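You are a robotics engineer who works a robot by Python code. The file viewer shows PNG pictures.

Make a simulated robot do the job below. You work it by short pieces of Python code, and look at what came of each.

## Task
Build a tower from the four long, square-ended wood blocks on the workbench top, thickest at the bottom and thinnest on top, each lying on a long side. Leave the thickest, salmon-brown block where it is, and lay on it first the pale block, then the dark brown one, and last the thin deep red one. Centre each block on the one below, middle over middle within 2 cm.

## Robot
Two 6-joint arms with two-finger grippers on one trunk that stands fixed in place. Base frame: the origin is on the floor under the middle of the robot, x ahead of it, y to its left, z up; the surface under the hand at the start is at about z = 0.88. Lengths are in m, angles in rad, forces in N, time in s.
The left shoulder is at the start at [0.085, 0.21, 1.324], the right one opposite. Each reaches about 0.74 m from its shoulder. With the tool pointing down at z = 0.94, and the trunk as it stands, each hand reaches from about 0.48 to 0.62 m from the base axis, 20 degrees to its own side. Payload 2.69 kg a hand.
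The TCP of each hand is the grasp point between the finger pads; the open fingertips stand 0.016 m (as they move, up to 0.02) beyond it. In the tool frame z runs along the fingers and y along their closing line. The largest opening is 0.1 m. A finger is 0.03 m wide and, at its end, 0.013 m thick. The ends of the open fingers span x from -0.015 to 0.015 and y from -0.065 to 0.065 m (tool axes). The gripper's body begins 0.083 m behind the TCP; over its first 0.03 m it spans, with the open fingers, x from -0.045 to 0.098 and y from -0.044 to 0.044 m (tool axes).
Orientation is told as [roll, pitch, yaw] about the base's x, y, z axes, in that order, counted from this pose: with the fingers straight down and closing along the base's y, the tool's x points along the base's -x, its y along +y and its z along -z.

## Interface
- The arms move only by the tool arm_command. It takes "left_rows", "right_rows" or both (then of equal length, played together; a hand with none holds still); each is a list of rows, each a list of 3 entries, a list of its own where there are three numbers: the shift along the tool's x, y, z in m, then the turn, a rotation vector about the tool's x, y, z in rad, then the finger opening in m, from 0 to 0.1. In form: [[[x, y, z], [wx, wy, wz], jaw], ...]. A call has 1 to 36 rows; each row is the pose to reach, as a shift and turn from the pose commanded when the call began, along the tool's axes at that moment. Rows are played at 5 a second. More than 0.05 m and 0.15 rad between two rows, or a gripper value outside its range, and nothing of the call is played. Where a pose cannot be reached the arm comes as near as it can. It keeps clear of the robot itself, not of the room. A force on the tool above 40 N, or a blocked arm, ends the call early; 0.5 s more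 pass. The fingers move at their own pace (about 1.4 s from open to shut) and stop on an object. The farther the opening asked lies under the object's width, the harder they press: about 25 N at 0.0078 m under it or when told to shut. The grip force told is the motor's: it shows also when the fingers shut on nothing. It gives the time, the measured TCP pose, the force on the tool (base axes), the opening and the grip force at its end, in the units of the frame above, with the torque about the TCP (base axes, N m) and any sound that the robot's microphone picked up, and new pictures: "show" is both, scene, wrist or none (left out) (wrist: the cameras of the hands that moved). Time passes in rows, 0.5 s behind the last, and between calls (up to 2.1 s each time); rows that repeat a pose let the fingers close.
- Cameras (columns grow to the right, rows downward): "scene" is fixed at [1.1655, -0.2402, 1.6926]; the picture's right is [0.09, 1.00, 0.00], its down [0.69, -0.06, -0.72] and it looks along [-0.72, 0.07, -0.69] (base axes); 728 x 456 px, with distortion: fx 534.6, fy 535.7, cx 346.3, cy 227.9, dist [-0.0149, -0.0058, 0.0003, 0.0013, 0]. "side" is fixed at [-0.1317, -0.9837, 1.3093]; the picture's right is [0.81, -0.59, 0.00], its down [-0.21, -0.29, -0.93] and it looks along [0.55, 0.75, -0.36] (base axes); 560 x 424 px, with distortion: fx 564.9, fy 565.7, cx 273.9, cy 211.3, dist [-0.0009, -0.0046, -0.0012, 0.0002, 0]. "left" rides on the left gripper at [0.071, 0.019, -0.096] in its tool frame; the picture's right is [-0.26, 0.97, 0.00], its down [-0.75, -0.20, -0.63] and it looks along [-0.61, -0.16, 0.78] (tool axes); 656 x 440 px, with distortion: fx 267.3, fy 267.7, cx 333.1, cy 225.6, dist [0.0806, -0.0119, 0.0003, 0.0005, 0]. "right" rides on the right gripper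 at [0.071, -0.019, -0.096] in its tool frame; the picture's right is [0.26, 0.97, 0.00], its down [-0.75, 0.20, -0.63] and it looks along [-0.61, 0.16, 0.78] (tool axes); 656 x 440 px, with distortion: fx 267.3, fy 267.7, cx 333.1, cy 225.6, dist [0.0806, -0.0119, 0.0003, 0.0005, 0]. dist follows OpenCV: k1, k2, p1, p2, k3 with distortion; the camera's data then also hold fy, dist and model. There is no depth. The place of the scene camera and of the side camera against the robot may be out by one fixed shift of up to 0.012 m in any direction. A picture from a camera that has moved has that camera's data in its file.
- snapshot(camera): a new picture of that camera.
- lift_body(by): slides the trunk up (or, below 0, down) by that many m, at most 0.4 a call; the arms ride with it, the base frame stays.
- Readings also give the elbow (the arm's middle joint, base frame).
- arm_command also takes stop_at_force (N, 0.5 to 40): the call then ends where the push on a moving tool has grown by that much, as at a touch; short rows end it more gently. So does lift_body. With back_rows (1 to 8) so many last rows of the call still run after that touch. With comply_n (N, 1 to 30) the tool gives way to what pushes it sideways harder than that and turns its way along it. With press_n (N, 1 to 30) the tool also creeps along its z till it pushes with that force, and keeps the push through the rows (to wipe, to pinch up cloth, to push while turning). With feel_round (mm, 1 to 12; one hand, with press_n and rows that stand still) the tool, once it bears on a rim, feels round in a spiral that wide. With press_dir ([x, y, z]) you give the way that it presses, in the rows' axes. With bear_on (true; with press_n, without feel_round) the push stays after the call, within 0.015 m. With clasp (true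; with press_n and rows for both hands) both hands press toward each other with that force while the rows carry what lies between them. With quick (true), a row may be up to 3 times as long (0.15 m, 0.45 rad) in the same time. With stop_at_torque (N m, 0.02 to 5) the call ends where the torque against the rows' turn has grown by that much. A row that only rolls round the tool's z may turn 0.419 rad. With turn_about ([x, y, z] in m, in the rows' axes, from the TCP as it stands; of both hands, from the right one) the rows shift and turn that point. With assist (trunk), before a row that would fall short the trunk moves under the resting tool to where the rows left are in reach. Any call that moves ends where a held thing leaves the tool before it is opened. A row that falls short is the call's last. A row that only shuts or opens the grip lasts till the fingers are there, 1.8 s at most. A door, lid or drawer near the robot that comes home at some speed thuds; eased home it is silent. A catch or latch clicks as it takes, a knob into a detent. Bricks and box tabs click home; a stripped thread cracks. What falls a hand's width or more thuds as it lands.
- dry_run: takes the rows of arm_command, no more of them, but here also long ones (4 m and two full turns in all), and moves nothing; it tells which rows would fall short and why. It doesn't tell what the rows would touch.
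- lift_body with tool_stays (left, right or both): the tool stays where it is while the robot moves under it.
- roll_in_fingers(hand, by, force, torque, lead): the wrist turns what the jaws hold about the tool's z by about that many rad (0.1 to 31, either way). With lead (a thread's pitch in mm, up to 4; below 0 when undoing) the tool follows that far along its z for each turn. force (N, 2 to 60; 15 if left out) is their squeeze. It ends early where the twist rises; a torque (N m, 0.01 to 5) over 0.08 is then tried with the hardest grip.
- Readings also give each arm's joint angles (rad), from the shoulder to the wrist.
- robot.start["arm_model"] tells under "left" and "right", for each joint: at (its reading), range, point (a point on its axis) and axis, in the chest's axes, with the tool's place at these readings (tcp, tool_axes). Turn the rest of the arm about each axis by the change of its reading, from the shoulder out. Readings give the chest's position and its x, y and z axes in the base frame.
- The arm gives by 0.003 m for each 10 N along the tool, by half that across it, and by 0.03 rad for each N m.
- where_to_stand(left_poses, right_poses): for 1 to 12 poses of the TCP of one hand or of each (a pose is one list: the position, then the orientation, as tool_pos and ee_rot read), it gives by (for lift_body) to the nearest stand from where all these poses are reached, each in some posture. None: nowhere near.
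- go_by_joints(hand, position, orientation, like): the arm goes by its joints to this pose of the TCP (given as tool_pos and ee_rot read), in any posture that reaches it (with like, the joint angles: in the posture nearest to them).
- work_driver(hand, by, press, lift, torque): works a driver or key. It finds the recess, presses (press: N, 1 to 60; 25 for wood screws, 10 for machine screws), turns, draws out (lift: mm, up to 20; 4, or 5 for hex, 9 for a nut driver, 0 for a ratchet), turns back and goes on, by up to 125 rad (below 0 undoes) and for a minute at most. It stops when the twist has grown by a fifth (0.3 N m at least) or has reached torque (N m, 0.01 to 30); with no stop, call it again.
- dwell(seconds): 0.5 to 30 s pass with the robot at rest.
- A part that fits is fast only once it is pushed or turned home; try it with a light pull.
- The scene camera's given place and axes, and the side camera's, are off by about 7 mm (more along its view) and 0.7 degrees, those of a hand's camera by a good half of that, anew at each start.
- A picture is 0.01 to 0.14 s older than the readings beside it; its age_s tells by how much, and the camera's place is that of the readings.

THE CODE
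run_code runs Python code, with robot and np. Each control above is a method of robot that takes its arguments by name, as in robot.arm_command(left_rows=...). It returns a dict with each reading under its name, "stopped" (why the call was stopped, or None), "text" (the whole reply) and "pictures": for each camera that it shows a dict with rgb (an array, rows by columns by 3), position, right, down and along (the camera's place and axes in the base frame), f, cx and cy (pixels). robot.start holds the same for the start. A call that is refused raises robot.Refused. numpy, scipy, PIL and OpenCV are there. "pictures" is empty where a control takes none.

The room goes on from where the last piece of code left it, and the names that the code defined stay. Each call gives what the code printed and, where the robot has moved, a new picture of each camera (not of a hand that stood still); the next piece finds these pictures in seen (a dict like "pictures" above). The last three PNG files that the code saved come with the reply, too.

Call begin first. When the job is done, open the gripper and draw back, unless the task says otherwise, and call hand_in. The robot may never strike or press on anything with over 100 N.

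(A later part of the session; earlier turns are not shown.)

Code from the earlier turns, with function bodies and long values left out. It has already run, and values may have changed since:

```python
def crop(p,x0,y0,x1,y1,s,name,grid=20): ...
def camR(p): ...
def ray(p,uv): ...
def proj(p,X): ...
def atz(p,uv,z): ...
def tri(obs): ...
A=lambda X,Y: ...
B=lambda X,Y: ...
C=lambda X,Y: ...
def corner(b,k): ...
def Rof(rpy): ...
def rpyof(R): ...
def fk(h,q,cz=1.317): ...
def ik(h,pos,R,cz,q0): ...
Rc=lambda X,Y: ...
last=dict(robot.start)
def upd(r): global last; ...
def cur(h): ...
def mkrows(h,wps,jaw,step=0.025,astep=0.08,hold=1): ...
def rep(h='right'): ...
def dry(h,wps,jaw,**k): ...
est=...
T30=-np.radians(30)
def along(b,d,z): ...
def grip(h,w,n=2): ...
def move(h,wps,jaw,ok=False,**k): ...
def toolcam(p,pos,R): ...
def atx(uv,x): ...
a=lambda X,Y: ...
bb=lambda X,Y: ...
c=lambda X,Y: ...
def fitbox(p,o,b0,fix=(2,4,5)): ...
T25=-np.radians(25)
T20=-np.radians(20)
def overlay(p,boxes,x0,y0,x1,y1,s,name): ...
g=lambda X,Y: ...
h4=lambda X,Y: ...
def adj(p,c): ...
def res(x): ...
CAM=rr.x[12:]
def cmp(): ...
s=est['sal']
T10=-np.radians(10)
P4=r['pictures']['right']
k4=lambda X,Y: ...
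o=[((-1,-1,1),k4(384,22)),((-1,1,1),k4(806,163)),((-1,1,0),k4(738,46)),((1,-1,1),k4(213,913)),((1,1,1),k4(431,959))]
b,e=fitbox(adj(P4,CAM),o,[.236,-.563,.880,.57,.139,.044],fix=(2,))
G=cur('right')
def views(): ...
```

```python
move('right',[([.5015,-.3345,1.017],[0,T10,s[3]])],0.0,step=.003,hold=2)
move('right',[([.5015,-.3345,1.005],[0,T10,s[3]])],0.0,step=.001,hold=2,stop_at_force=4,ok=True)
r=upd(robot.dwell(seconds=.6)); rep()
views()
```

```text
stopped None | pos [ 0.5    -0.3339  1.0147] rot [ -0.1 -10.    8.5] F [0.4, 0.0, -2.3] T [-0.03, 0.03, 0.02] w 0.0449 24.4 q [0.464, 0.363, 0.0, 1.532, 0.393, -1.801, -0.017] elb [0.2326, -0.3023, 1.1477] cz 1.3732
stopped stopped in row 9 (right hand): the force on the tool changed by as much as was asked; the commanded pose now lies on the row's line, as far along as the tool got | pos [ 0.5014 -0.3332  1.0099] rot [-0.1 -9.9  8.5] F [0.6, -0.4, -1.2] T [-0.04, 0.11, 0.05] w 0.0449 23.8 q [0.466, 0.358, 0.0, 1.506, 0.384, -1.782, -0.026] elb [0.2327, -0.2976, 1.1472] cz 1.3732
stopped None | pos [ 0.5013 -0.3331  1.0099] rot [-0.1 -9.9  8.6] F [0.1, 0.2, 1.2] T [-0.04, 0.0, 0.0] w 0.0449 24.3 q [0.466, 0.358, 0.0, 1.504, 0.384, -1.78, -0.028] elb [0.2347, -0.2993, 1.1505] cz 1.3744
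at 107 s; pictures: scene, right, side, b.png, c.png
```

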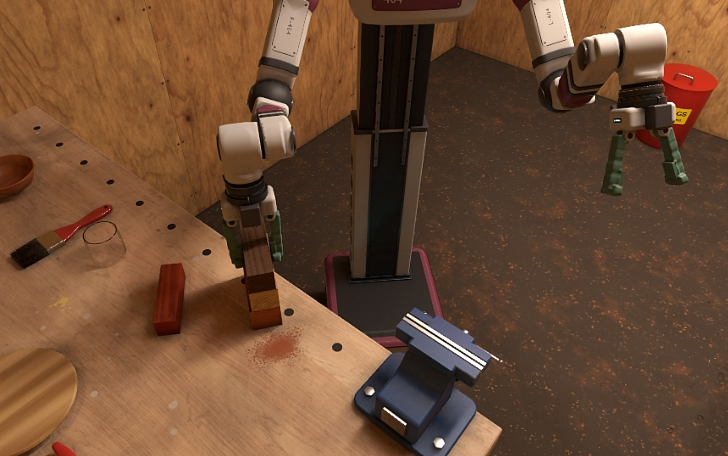

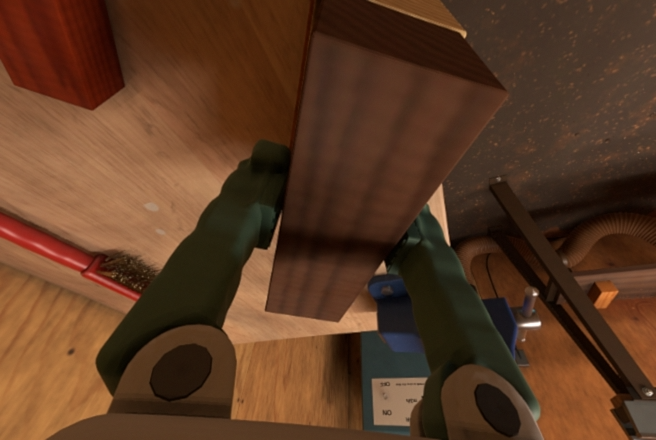

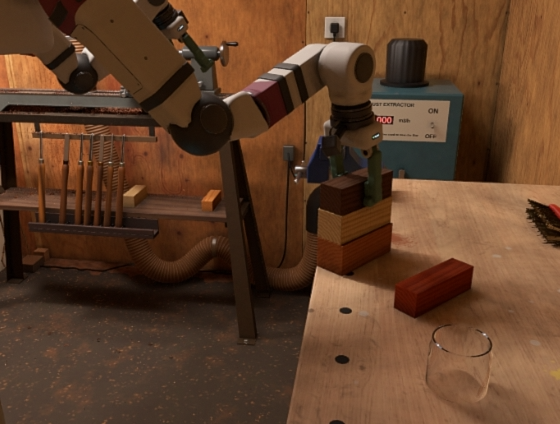

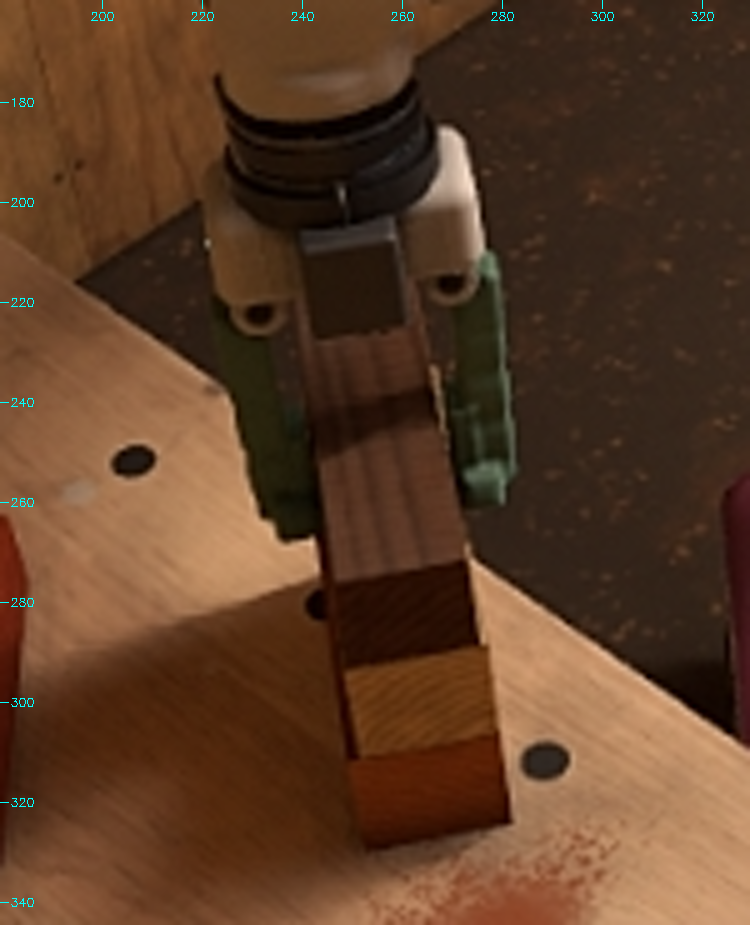

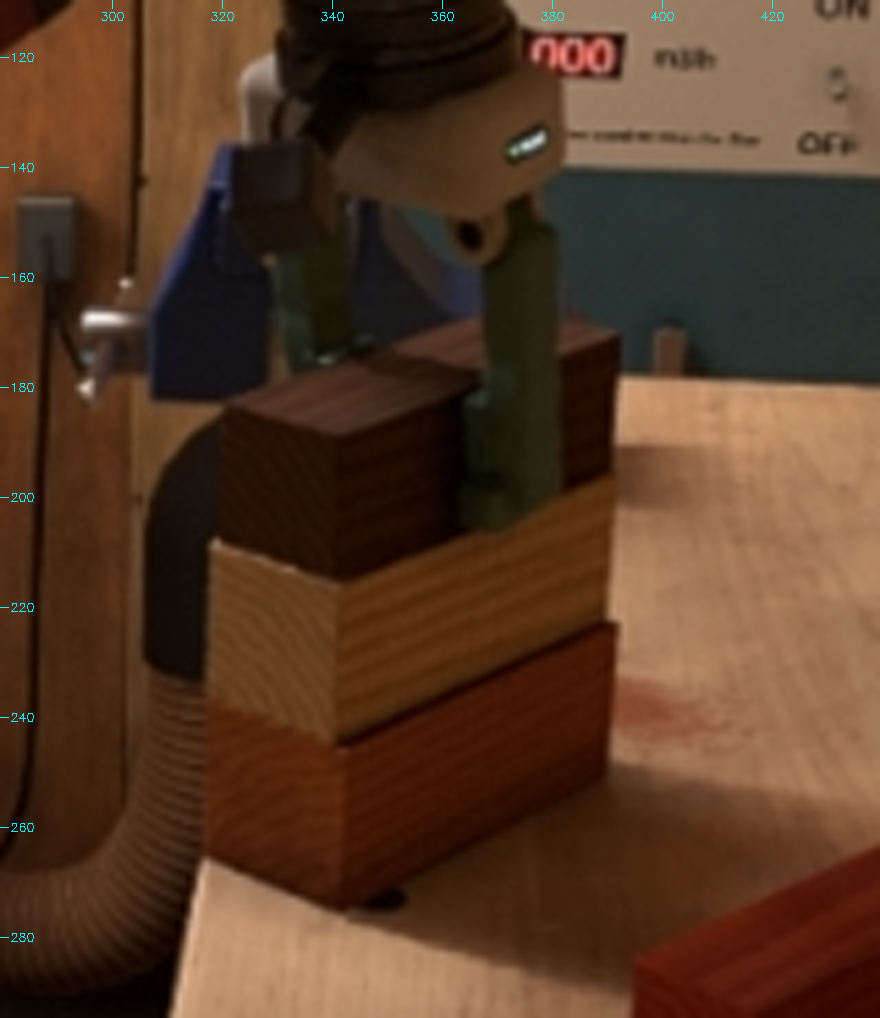

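```python
grip('right',0.075,2)
p,R=cur('right'); b=est['red']; print(b)
wp=[(p+[0,0,.05],[0,T10,s[3]]),(p+[0,0,.08],[0,T20,s[3]])]
r=dry('right',wp,0.075); assert 'every row' in r['text']
move('right',wp,0.075,step=.008,astep=.04,hold=1)
move('right',[([.48,-.51,1.08],[0,T20,b[3]]),(along(b,-.025,1.02),[0,T20,b[3]])],0.07,step=.015,hold=1)
r=upd(robot.lift_body(by=-0.055,tool_stays='right')); rep()
r=move('right',[(along(b,-.02,.965),[0,T20,b[3]])],0.07,step=.012,hold=3,show='wrist')
overlay(adj(r['pictures']['right'],CAM),[est['red'],est['sal']],150,0,656,300,2.2,'a.png')
dry('right',[(along(b,0,.905),[0,T20,b[3]])],.07);
```

```text
stopped None | pos [ 0.5015 -0.3331  1.0097] rot [-0.1 -9.9  8.6] F [-0.7, -0.7, -0.2] T [0.01, -0.04, -0.01] w 0.0748 0.1 q [0.466, 0.358, 0.0, 1.504, 0.384, -1.78, -0.028] elb [0.2347, -0.2993, 1.1505] cz 1.3744
[ 0.4996 -0.5087  0.879   0.052   0.139   0.04  ]
every row is in reach
stopped None | pos [ 0.5003 -0.3334  1.0891] rot [  0.1 -20.1   8.4] F [-0.3, -0.1, -0.4] T [0.01, 0.0, 0.01] w 0.0748 0.1 q [0.426, 0.485, 0.0, 1.854, 0.545, -1.871, 0.133] elb [0.2211, -0.3339, 1.1545] cz 1.3744
stopped None | pos [ 0.4772 -0.5098  1.0196] rot [ -0.3 -20.1   3.5] F [0.1, 0.1, -0.7] T [-0.01, -0.01, 0.03] w 0.07 0.1 q [0.305, 0.834, 0.0, 1.353, 0.853, -1.365, -0.131] elb [0.1784, -0.4189, 1.195] cz 1.3744
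stopped None | pos [ 0.4772 -0.5092  1.0205] rot [ -0.3 -20.2   3.3] F [0.1, -0.6, 0.2] T [0.03, 0.01, -0.06] w 0.07 0.0 q [0.311, 0.946, 0.0, 1.491, 0.948, -1.468, -0.031] elb [0.173, -0.4397, 1.1693] cz 1.319
stopped None | pos [ 0.4794 -0.5084  0.9638] rot [  0.  -19.7   3.3] F [0.0, -0.1, -0.6] T [0.03, 0.02, 0.01] w 0.07 0.0 q [0.325, 0.824, 0.0, 1.325, 0.846, -1.374, -0.145] elb [0.1836, -0.4168, 1.1469] cz 1.319
every row is in reach
at 118 s; pictures: scene, right, left, side, a.png
```

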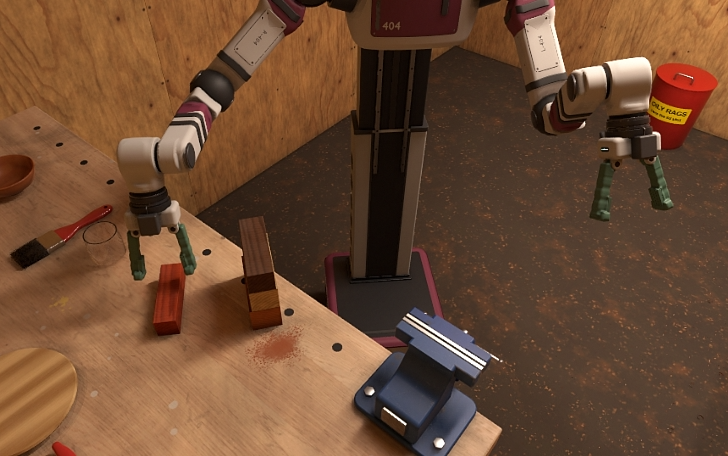

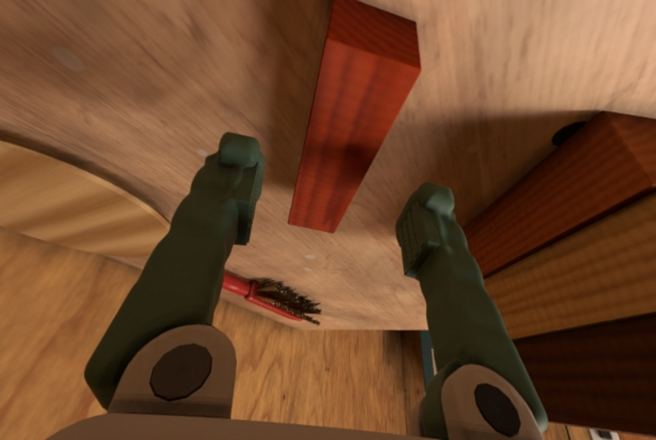

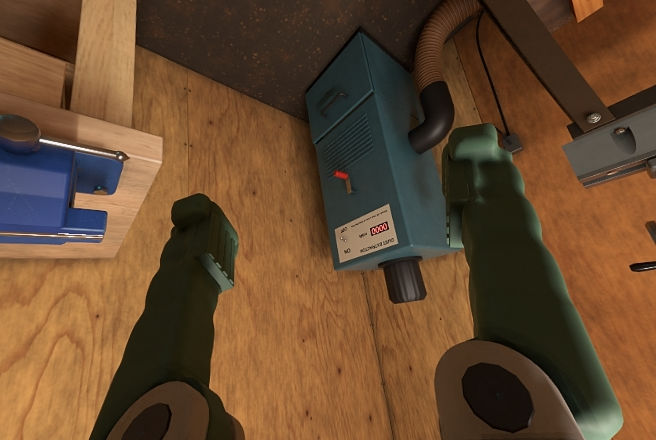

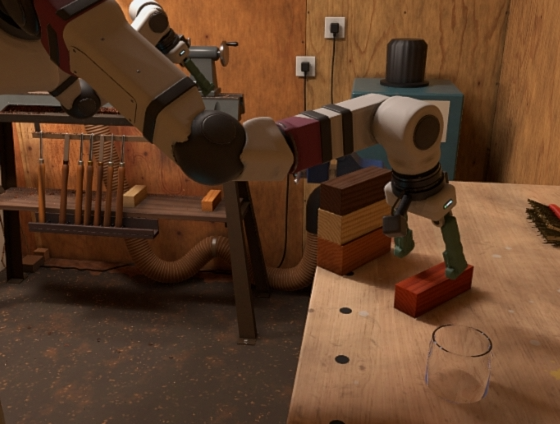

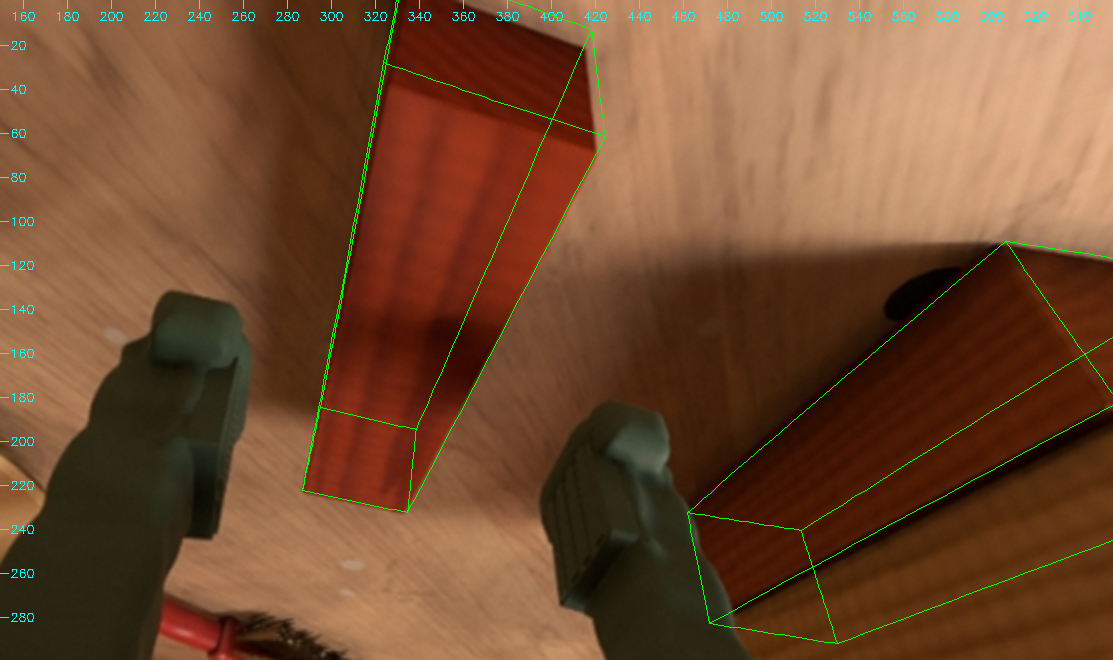

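```python
b[0]+=.001
move('right',[(along(b,0,.905),[0,T20,b[3]])],0.07,step=.01,hold=2,stop_at_force=6)
grip('right',0.0,4)
G=cur('right'); w0=robot.snapshot(camera='right')['pictures']['right']
move('right',[(G[0]+[0,0,.012],[0,T20,b[3]])],0.0,step=.004,hold=3)
r=upd(robot.dwell(seconds=1)); rep()
cmp()
```

```text
stopped None | pos [ 0.5014 -0.5104  0.9069] rot [  0.  -19.9   2.8] F [-0.7, -0.8, 0.5] T [0.01, 0.03, -0.02] w 0.07 0.1 q [0.473, 0.696, 0.0, 0.925, 0.761, -1.183, -0.34] elb [0.2234, -0.3845, 1.1412] cz 1.319
stopped None | pos [ 0.4999 -0.5111  0.9046] rot [  0.  -19.9   2.8] F [0.6, 0.1, 0.4] T [0.03, 0.09, 0.03] w 0.04 24.4 q [0.473, 0.693, 0.0, 0.923, 0.757, -1.182, -0.339] elb [0.2251, -0.3835, 1.1405] cz 1.319
stopped None | pos [ 0.5003 -0.5104  0.9167] rot [  0.2 -19.9   2.7] F [-0.5, 0.6, -1.0] T [-0.01, -0.01, 0.01] w 0.04 24.9 q [0.452, 0.71, 0.0, 0.998, 0.763, -1.225, -0.3] elb [0.2184, -0.3912, 1.1386] cz 1.319
stopped None | pos [ 0.5003 -0.5103  0.9166] rot [  0.2 -19.9   2.7] F [-0.3, 0.2, -1.7] T [0.03, 0.0, 0.01] w 0.04 24.7 q [0.452, 0.71, 0.0, 0.998, 0.763, -1.225, -0.3] elb [0.2184, -0.3912, 1.1386] cz 1.319
at 126 s; pictures: scene, right, side, a.png
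```

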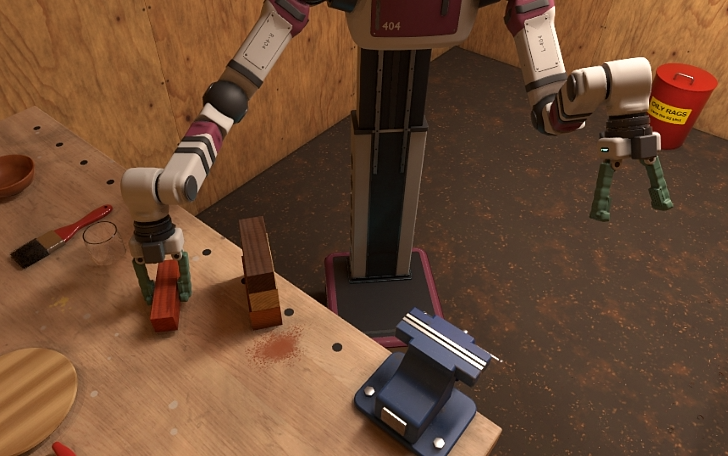

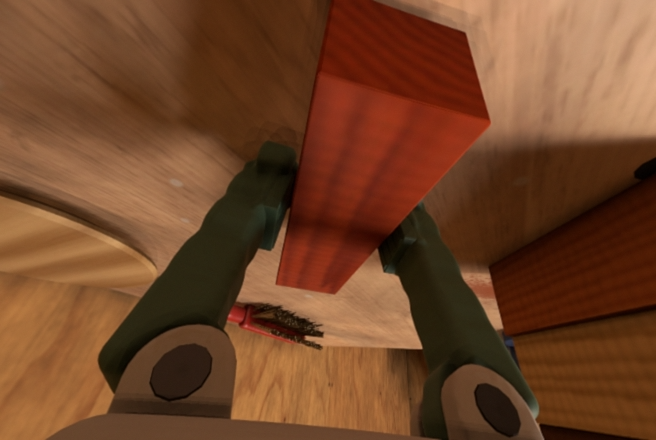

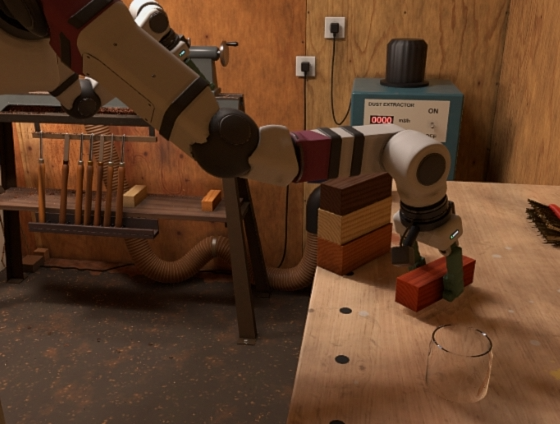

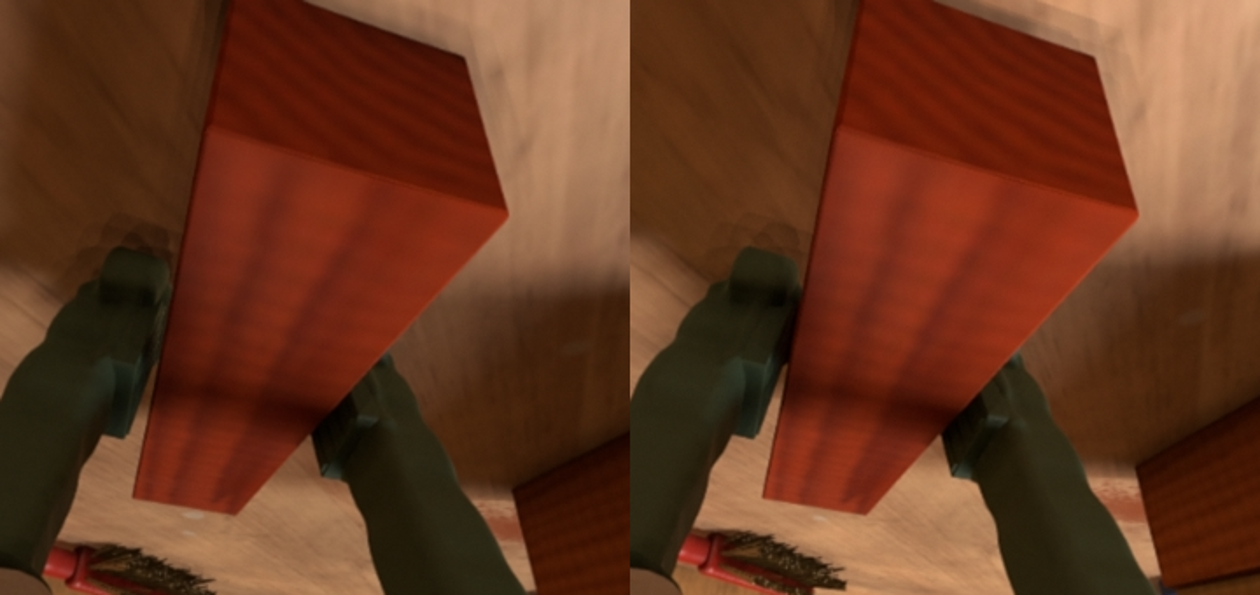

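```python
r=upd(robot.lift_body(by=0.055,stop_at_force=15)); rep(); assert not r['stopped'] and last['right_grip_width']>.035
move('right',[([.505,-.46,1.073],[0,T20,s[3]])],0.0,step=.007,astep=.03,hold=1)
move('right',[([.5015,-.334,1.071],[0,T20,s[3]])],0.0,step=.007,astep=.03,hold=3)
def views():
    crop(robot.snapshot(camera='scene')['pictures']['scene'],180,150,330,345,5,'b.png')
    crop(robot.snapshot(camera='side')['pictures']['side'],280,100,440,295,5.5,'c.png')
cmp(); views()
```

```text
stopped None | pos [ 0.5003 -0.5108  0.9725] rot [  0.2 -19.9   2.7] F [0.5, 0.2, -1.4] T [-0.02, 0.03, 0.0] w 0.04 24.8 q [0.454, 0.712, 0.0, 1.0, 0.764, -1.229, -0.3] elb [0.2188, -0.3856, 1.1965] cz 1.3739
stopped None | pos [ 0.5065 -0.4601  1.0736] rot [  0.1 -20.    8.7] F [-0.5, 1.2, -1.6] T [0.0, 0.03, -0.03] w 0.04 24.7 q [0.405, 0.808, 0.0, 1.508, 0.841, -1.564, -0.072] elb [0.2018, -0.4095, 1.2053] cz 1.3738
stopped None | pos [ 0.4987 -0.3334  1.0706] rot [  0.1 -20.1   8.7] F [1.0, 0.6, -1.6] T [-0.03, 0.04, 0.03] w 0.04 25.3 q [0.394, 0.457, 0.0, 1.827, 0.508, -1.822, 0.096] elb [0.2099, -0.3273, 1.1464] cz 1.3739
at 138 s; pictures: scene, right, left, side, a.png, b.png, c.png
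```

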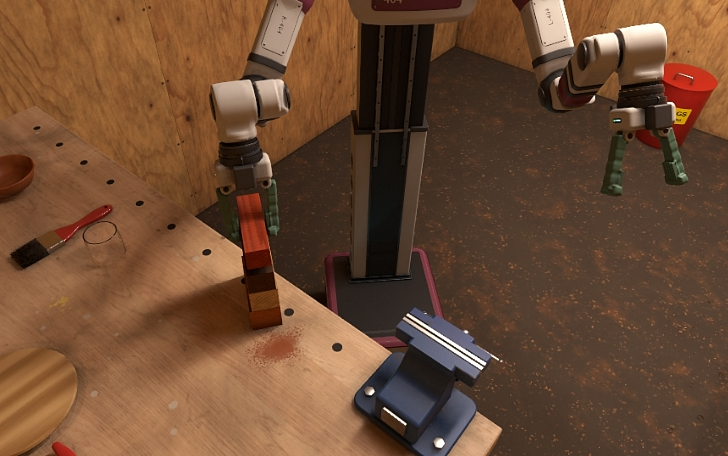

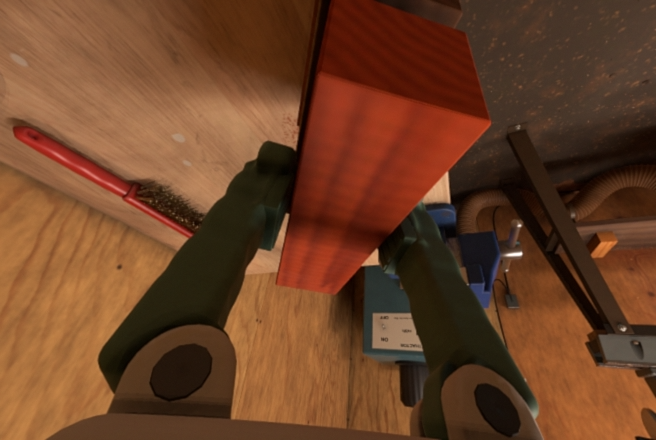

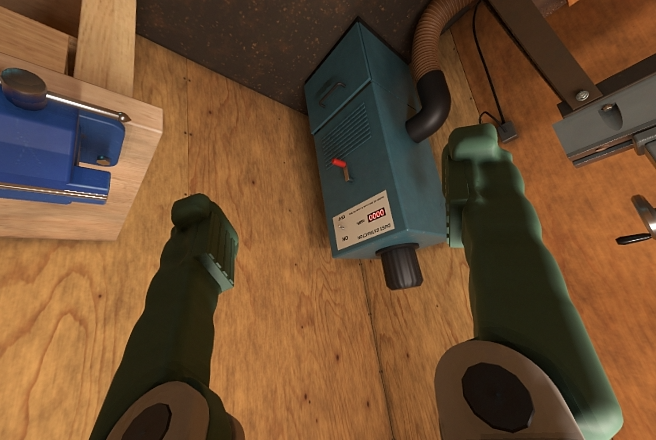

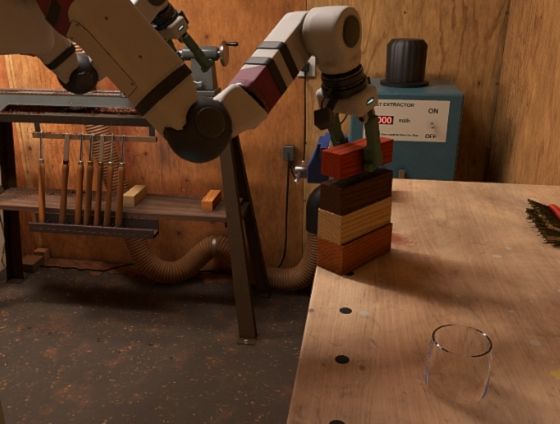

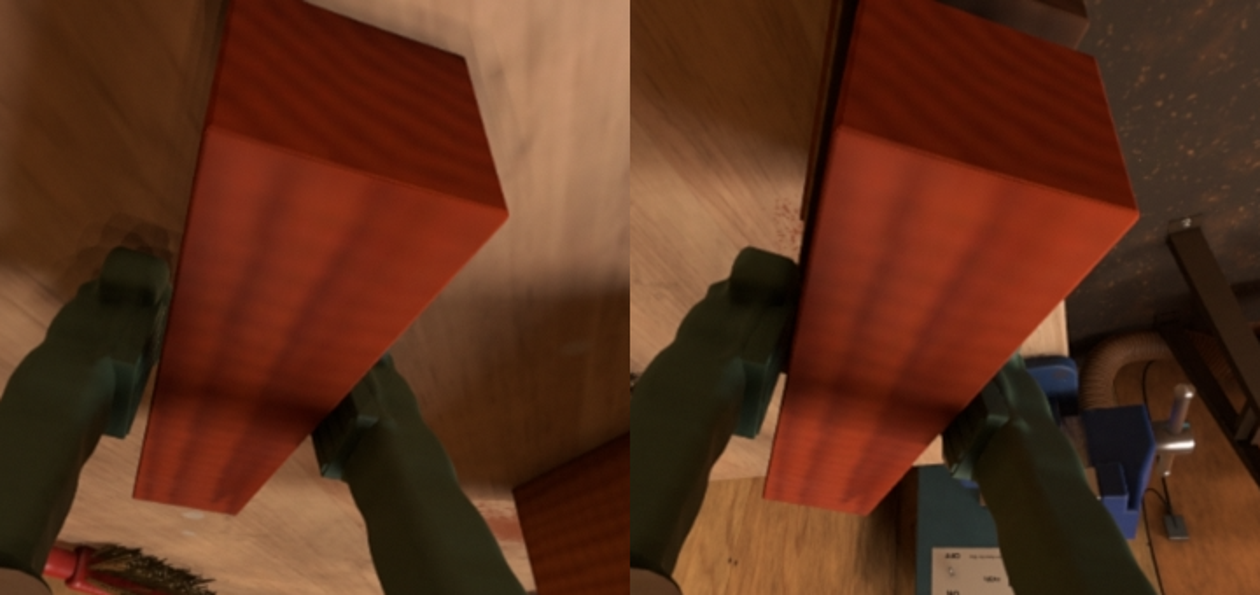

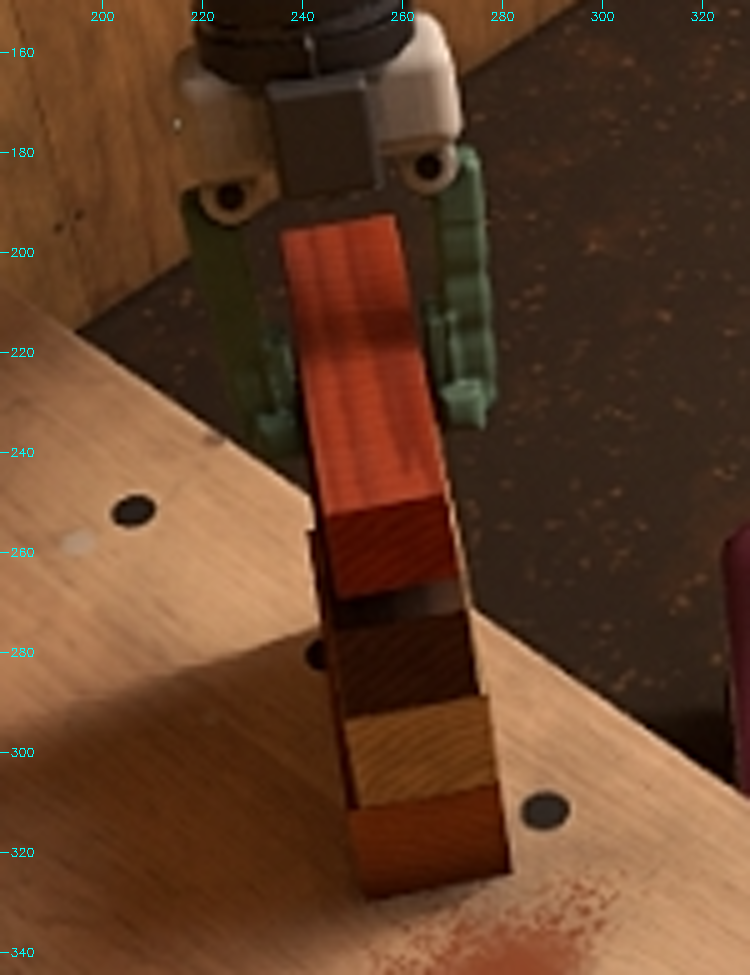

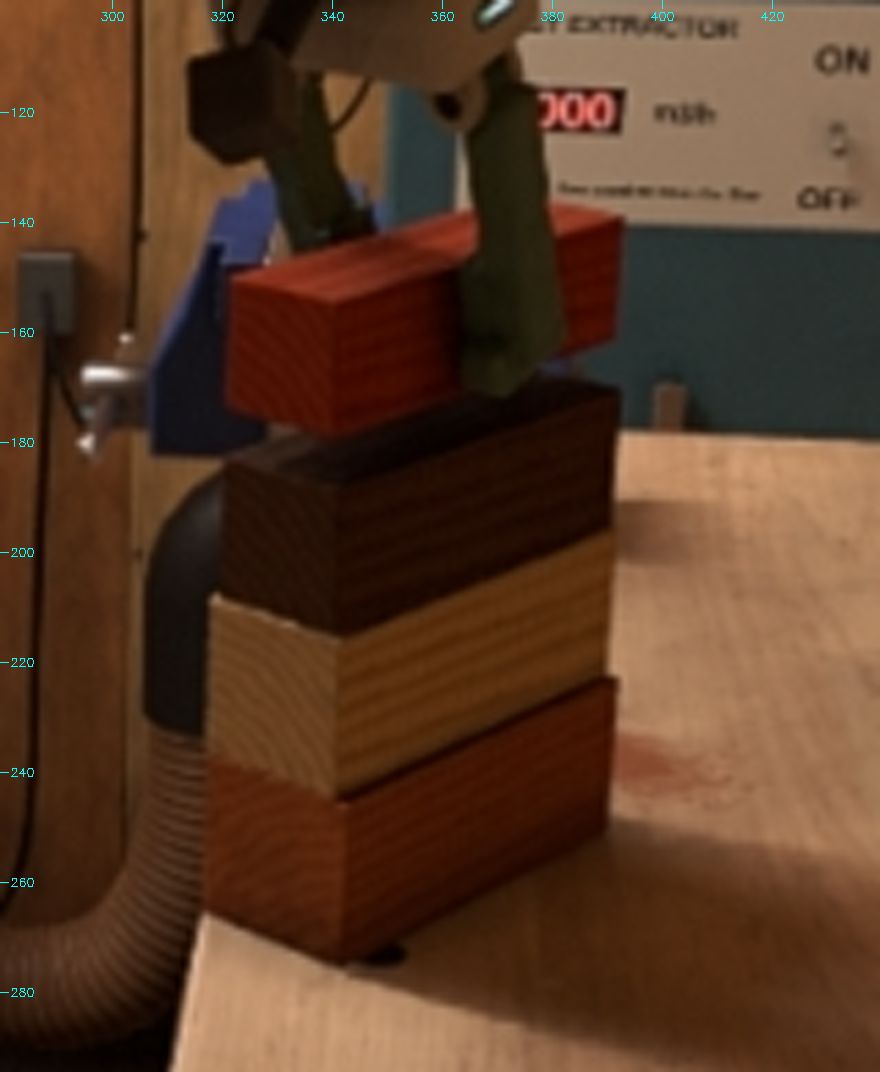

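```python
move('right',[([.4995,-.334,1.061],[0,T20,s[3]])],0.0,step=.003,hold=2)
move('right',[([.4995,-.334,1.049],[0,T20,s[3]])],0.0,step=.001,hold=2,stop_at_force=4,ok=True)
r=upd(robot.dwell(seconds=.6)); rep()
views()
```

```text
stopped None | pos [ 0.5004 -0.3327  1.0608] rot [  0.1 -20.1   8.7] F [0.7, 0.2, -2.1] T [-0.02, 0.0, 0.0] w 0.04 25.6 q [0.386, 0.442, 0.0, 1.799, 0.487, -1.792, 0.077] elb [0.2105, -0.3249, 1.1458] cz 1.3739
stopped stopped in row 9 (right hand): the force on the tool changed by as much as was asked; the commanded pose now lies on the row's line, as far along as the tool got | pos [ 0.5006 -0.3346  1.0548] rot [  0.1 -20.1   8.7] F [0.5, -0.5, -1.0] T [-0.02, 0.01, 0.02] w 0.04 25.7 q [0.379, 0.438, 0.0, 1.789, 0.482, -1.777, 0.07] elb [0.2068, -0.3238, 1.1443] cz 1.3738
stopped None | pos [ 0.5008 -0.3345  1.0549] rot [  0.1 -20.2   8.7] F [0.5, 0.6, -1.6] T [0.04, 0.01, 0.01] w 0.04 24.8 q [0.38, 0.438, 0.0, 1.789, 0.482, -1.777, 0.07] elb [0.2068, -0.3238, 1.1443] cz 1.3738
at 142 s; pictures: scene, right, side, b.png, c.png
```

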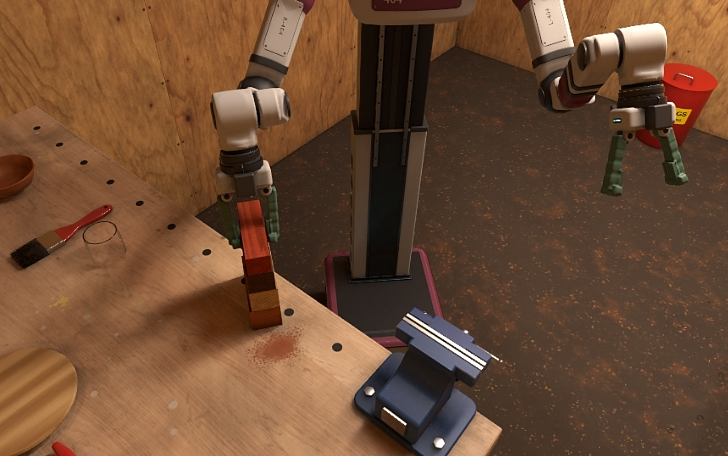

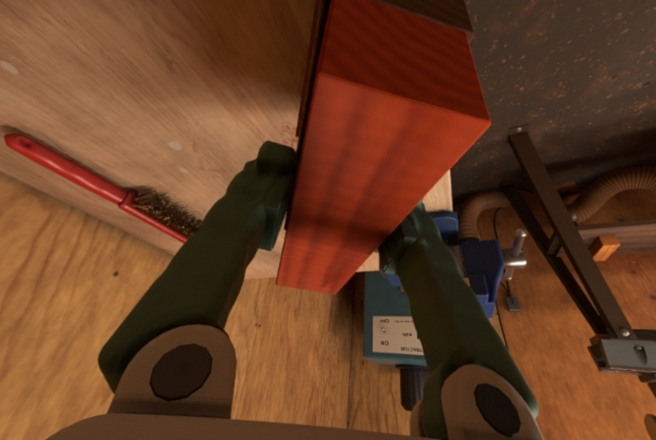

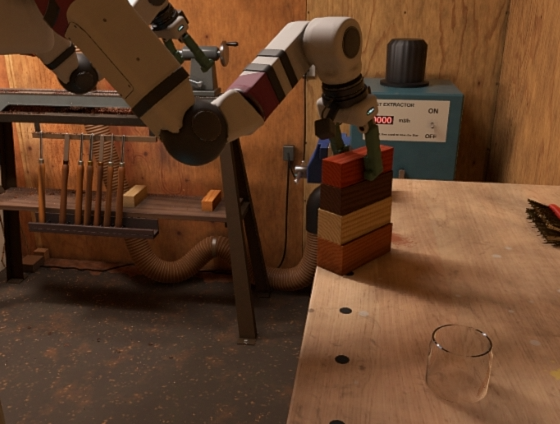

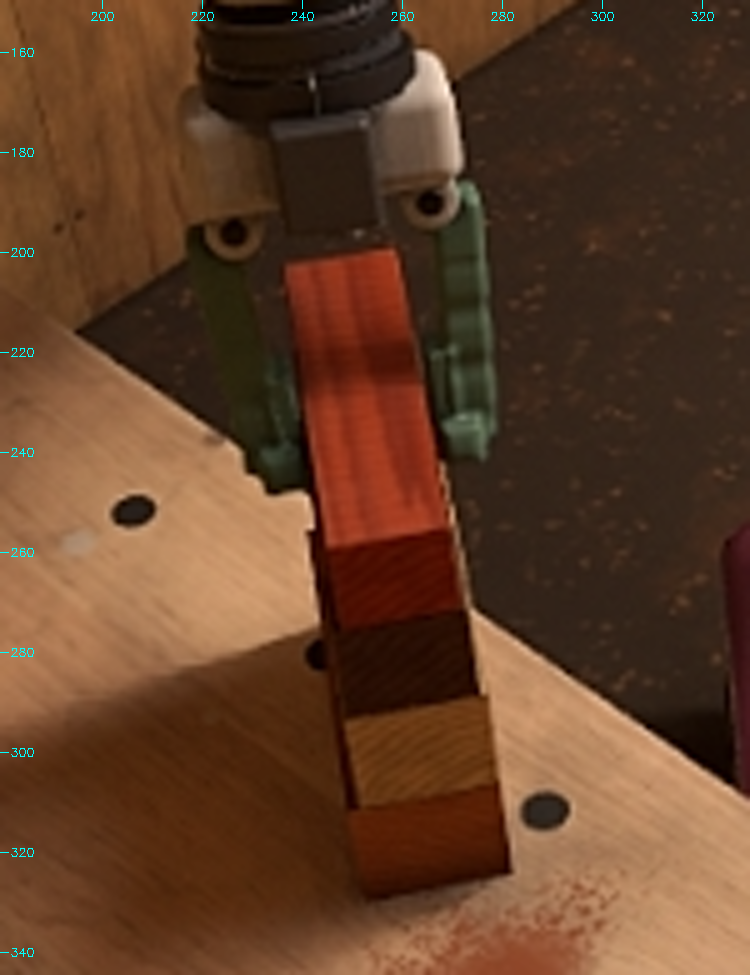

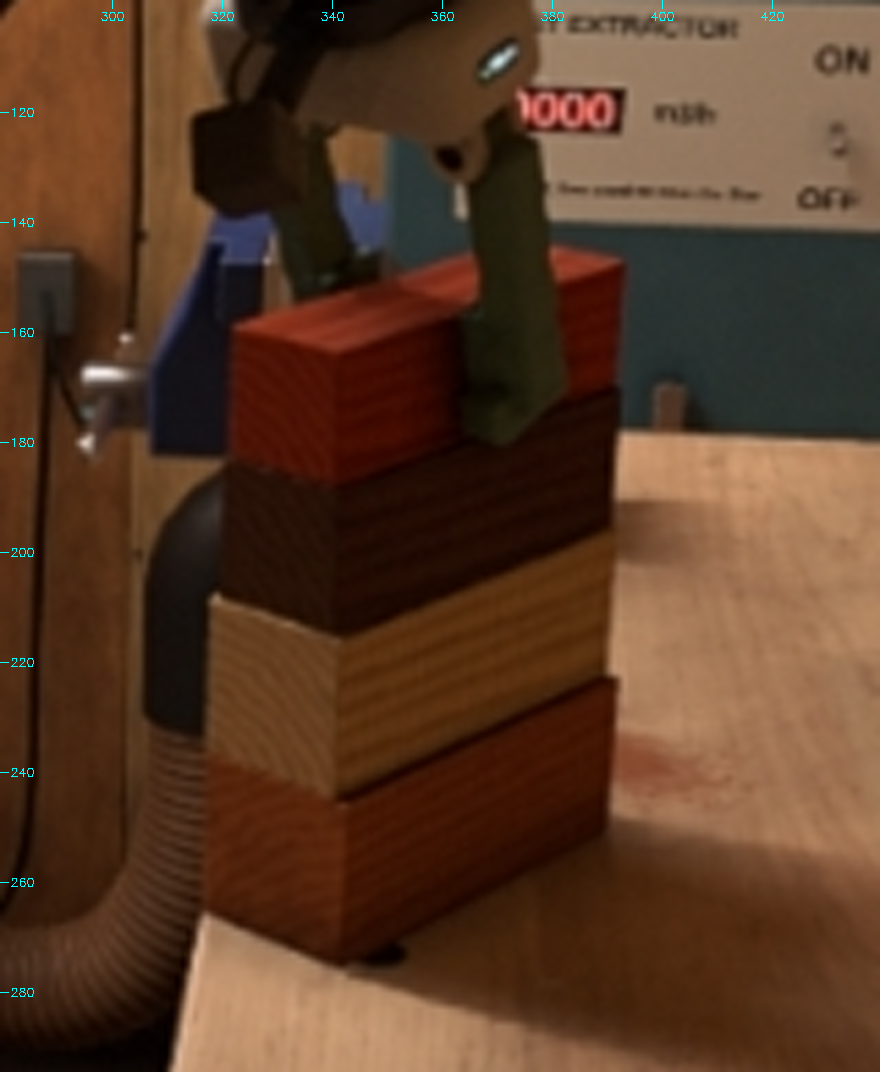

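```python
grip('right',0.08,2)
p,R=cur('right')
wp=[(p+[0,0,.05],[0,T20,s[3]]),(p+[-.01,0,.085],[0,T30,s[3]])]
r=dry('right',wp,0.08); assert 'every row' in r['text']
move('right',wp,0.08,step=.008,astep=.04,hold=1)
wp=[([.42,-.44,1.15],[0,T25,.15]),([.34,-.47,1.15],[0,T10,.15])]
r=dry('right',wp,0.1); assert 'every row' in r['text']
move('right',wp,0.1,step=.015,astep=.04,hold=2)
r=upd(robot.dwell(seconds=3))
views()
PF=robot.snapshot(camera='right')['pictures']['right']
tower=[np.array([.502,-.335,z,s[3],.138,w]) for z,w in [(.88,.054),(.934,.0495),(.9835,.0445),(1.028,.0395)]]
overlay(adj(PF,CAM),tower,300,80,656,440,3,'a.png')
```

```text
stopped None | pos [ 0.5008 -0.3344  1.0546] rot [  0.1 -20.    8.7] F [-0.1, -0.2, -1.2] T [0.01, 0.02, 0.0] w 0.0799 0.0 q [0.38, 0.438, 0.0, 1.785, 0.482, -1.775, 0.068] elb [0.2068, -0.3238, 1.1443] cz 1.3739
every row is in reach
stopped None | pos [ 0.4887 -0.3338  1.1392] rot [ -0.5 -30.1   8.5] F [-0.9, -0.3, 1.1] T [-0.02, 0.02, -0.03] w 0.0799 0.1 q [0.339, 0.625, 0.0, 2.114, 0.663, -1.801, 0.29] elb [0.1928, -0.3725, 1.165] cz 1.3723
right hand would fall short: row 9, 10, 11 (row 9: the arm can't take that pose from this posture; short by 0.005 m and 0.017 rad; another posture of the arm reaches the last pose; with assist the robot looks for a place from which the rows are in reach)
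Traceback (most recent call last):
  File "code36", line 8, in <module>
    r=dry('right',wp,0.1); assert 'every row' in r['text']
                                  ^^^^^^^^^^^^^^^^^^^^^^^^
AssertionError
at 147 s; pictures: scene, right, side
```

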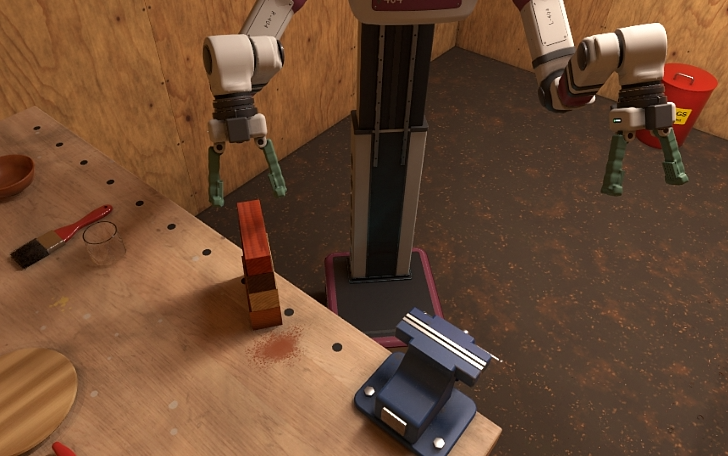

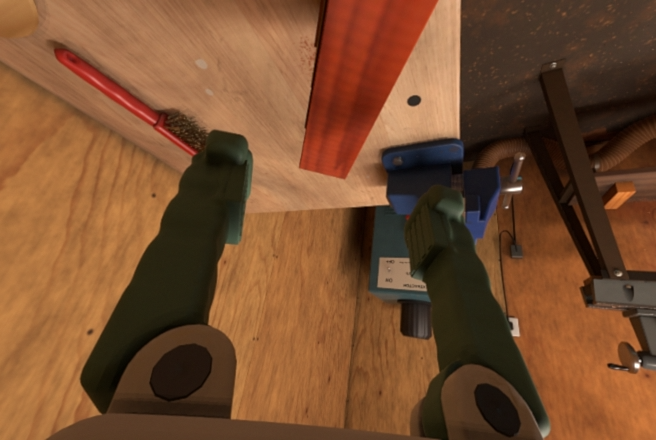

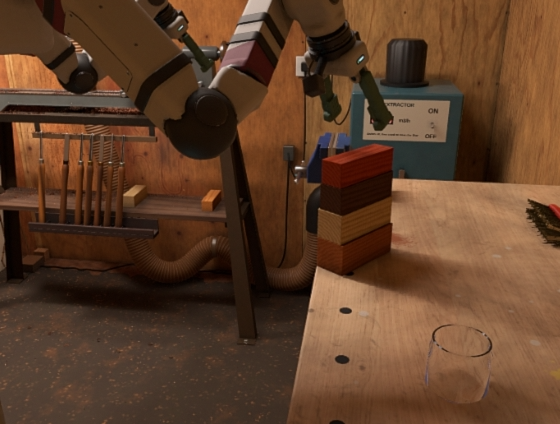

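```python
wp=[([.46,-.44,1.14],[0,T25,.1]),([.40,-.52,1.13],[0,T10,.1])]
r=dry('right',wp,0.1); assert 'every row' in r['text']
move('right',wp,0.1,step=.015,astep=.04,hold=2)
r=upd(robot.dwell(seconds=3))
views()
PF=robot.snapshot(camera='right')['pictures']['right']
tower=[np.array([.502,-.335,z,s[3],.138,w]) for z,w in [(.88,.054),(.934,.0495),(.9835,.0445),(1.028,.0395)]]
overlay(adj(PF,CAM),tower,330,80,656,440,3,'a.png')
```

```text
every row is in reach
stopped None | pos [ 0.4017 -0.5219  1.1301] rot [  0.2 -10.    6.1] F [0.6, -1.2, 0.5] T [0.03, 0.0, 0.0] w 0.0996 0.0 q [0.129, 1.293, 0.0, 1.728, 1.307, -1.557, 0.084] elb [0.1199, -0.4873, 1.3009] cz 1.3723
at 153 s; pictures: scene, right, side, b.png, c.png, a.png
```

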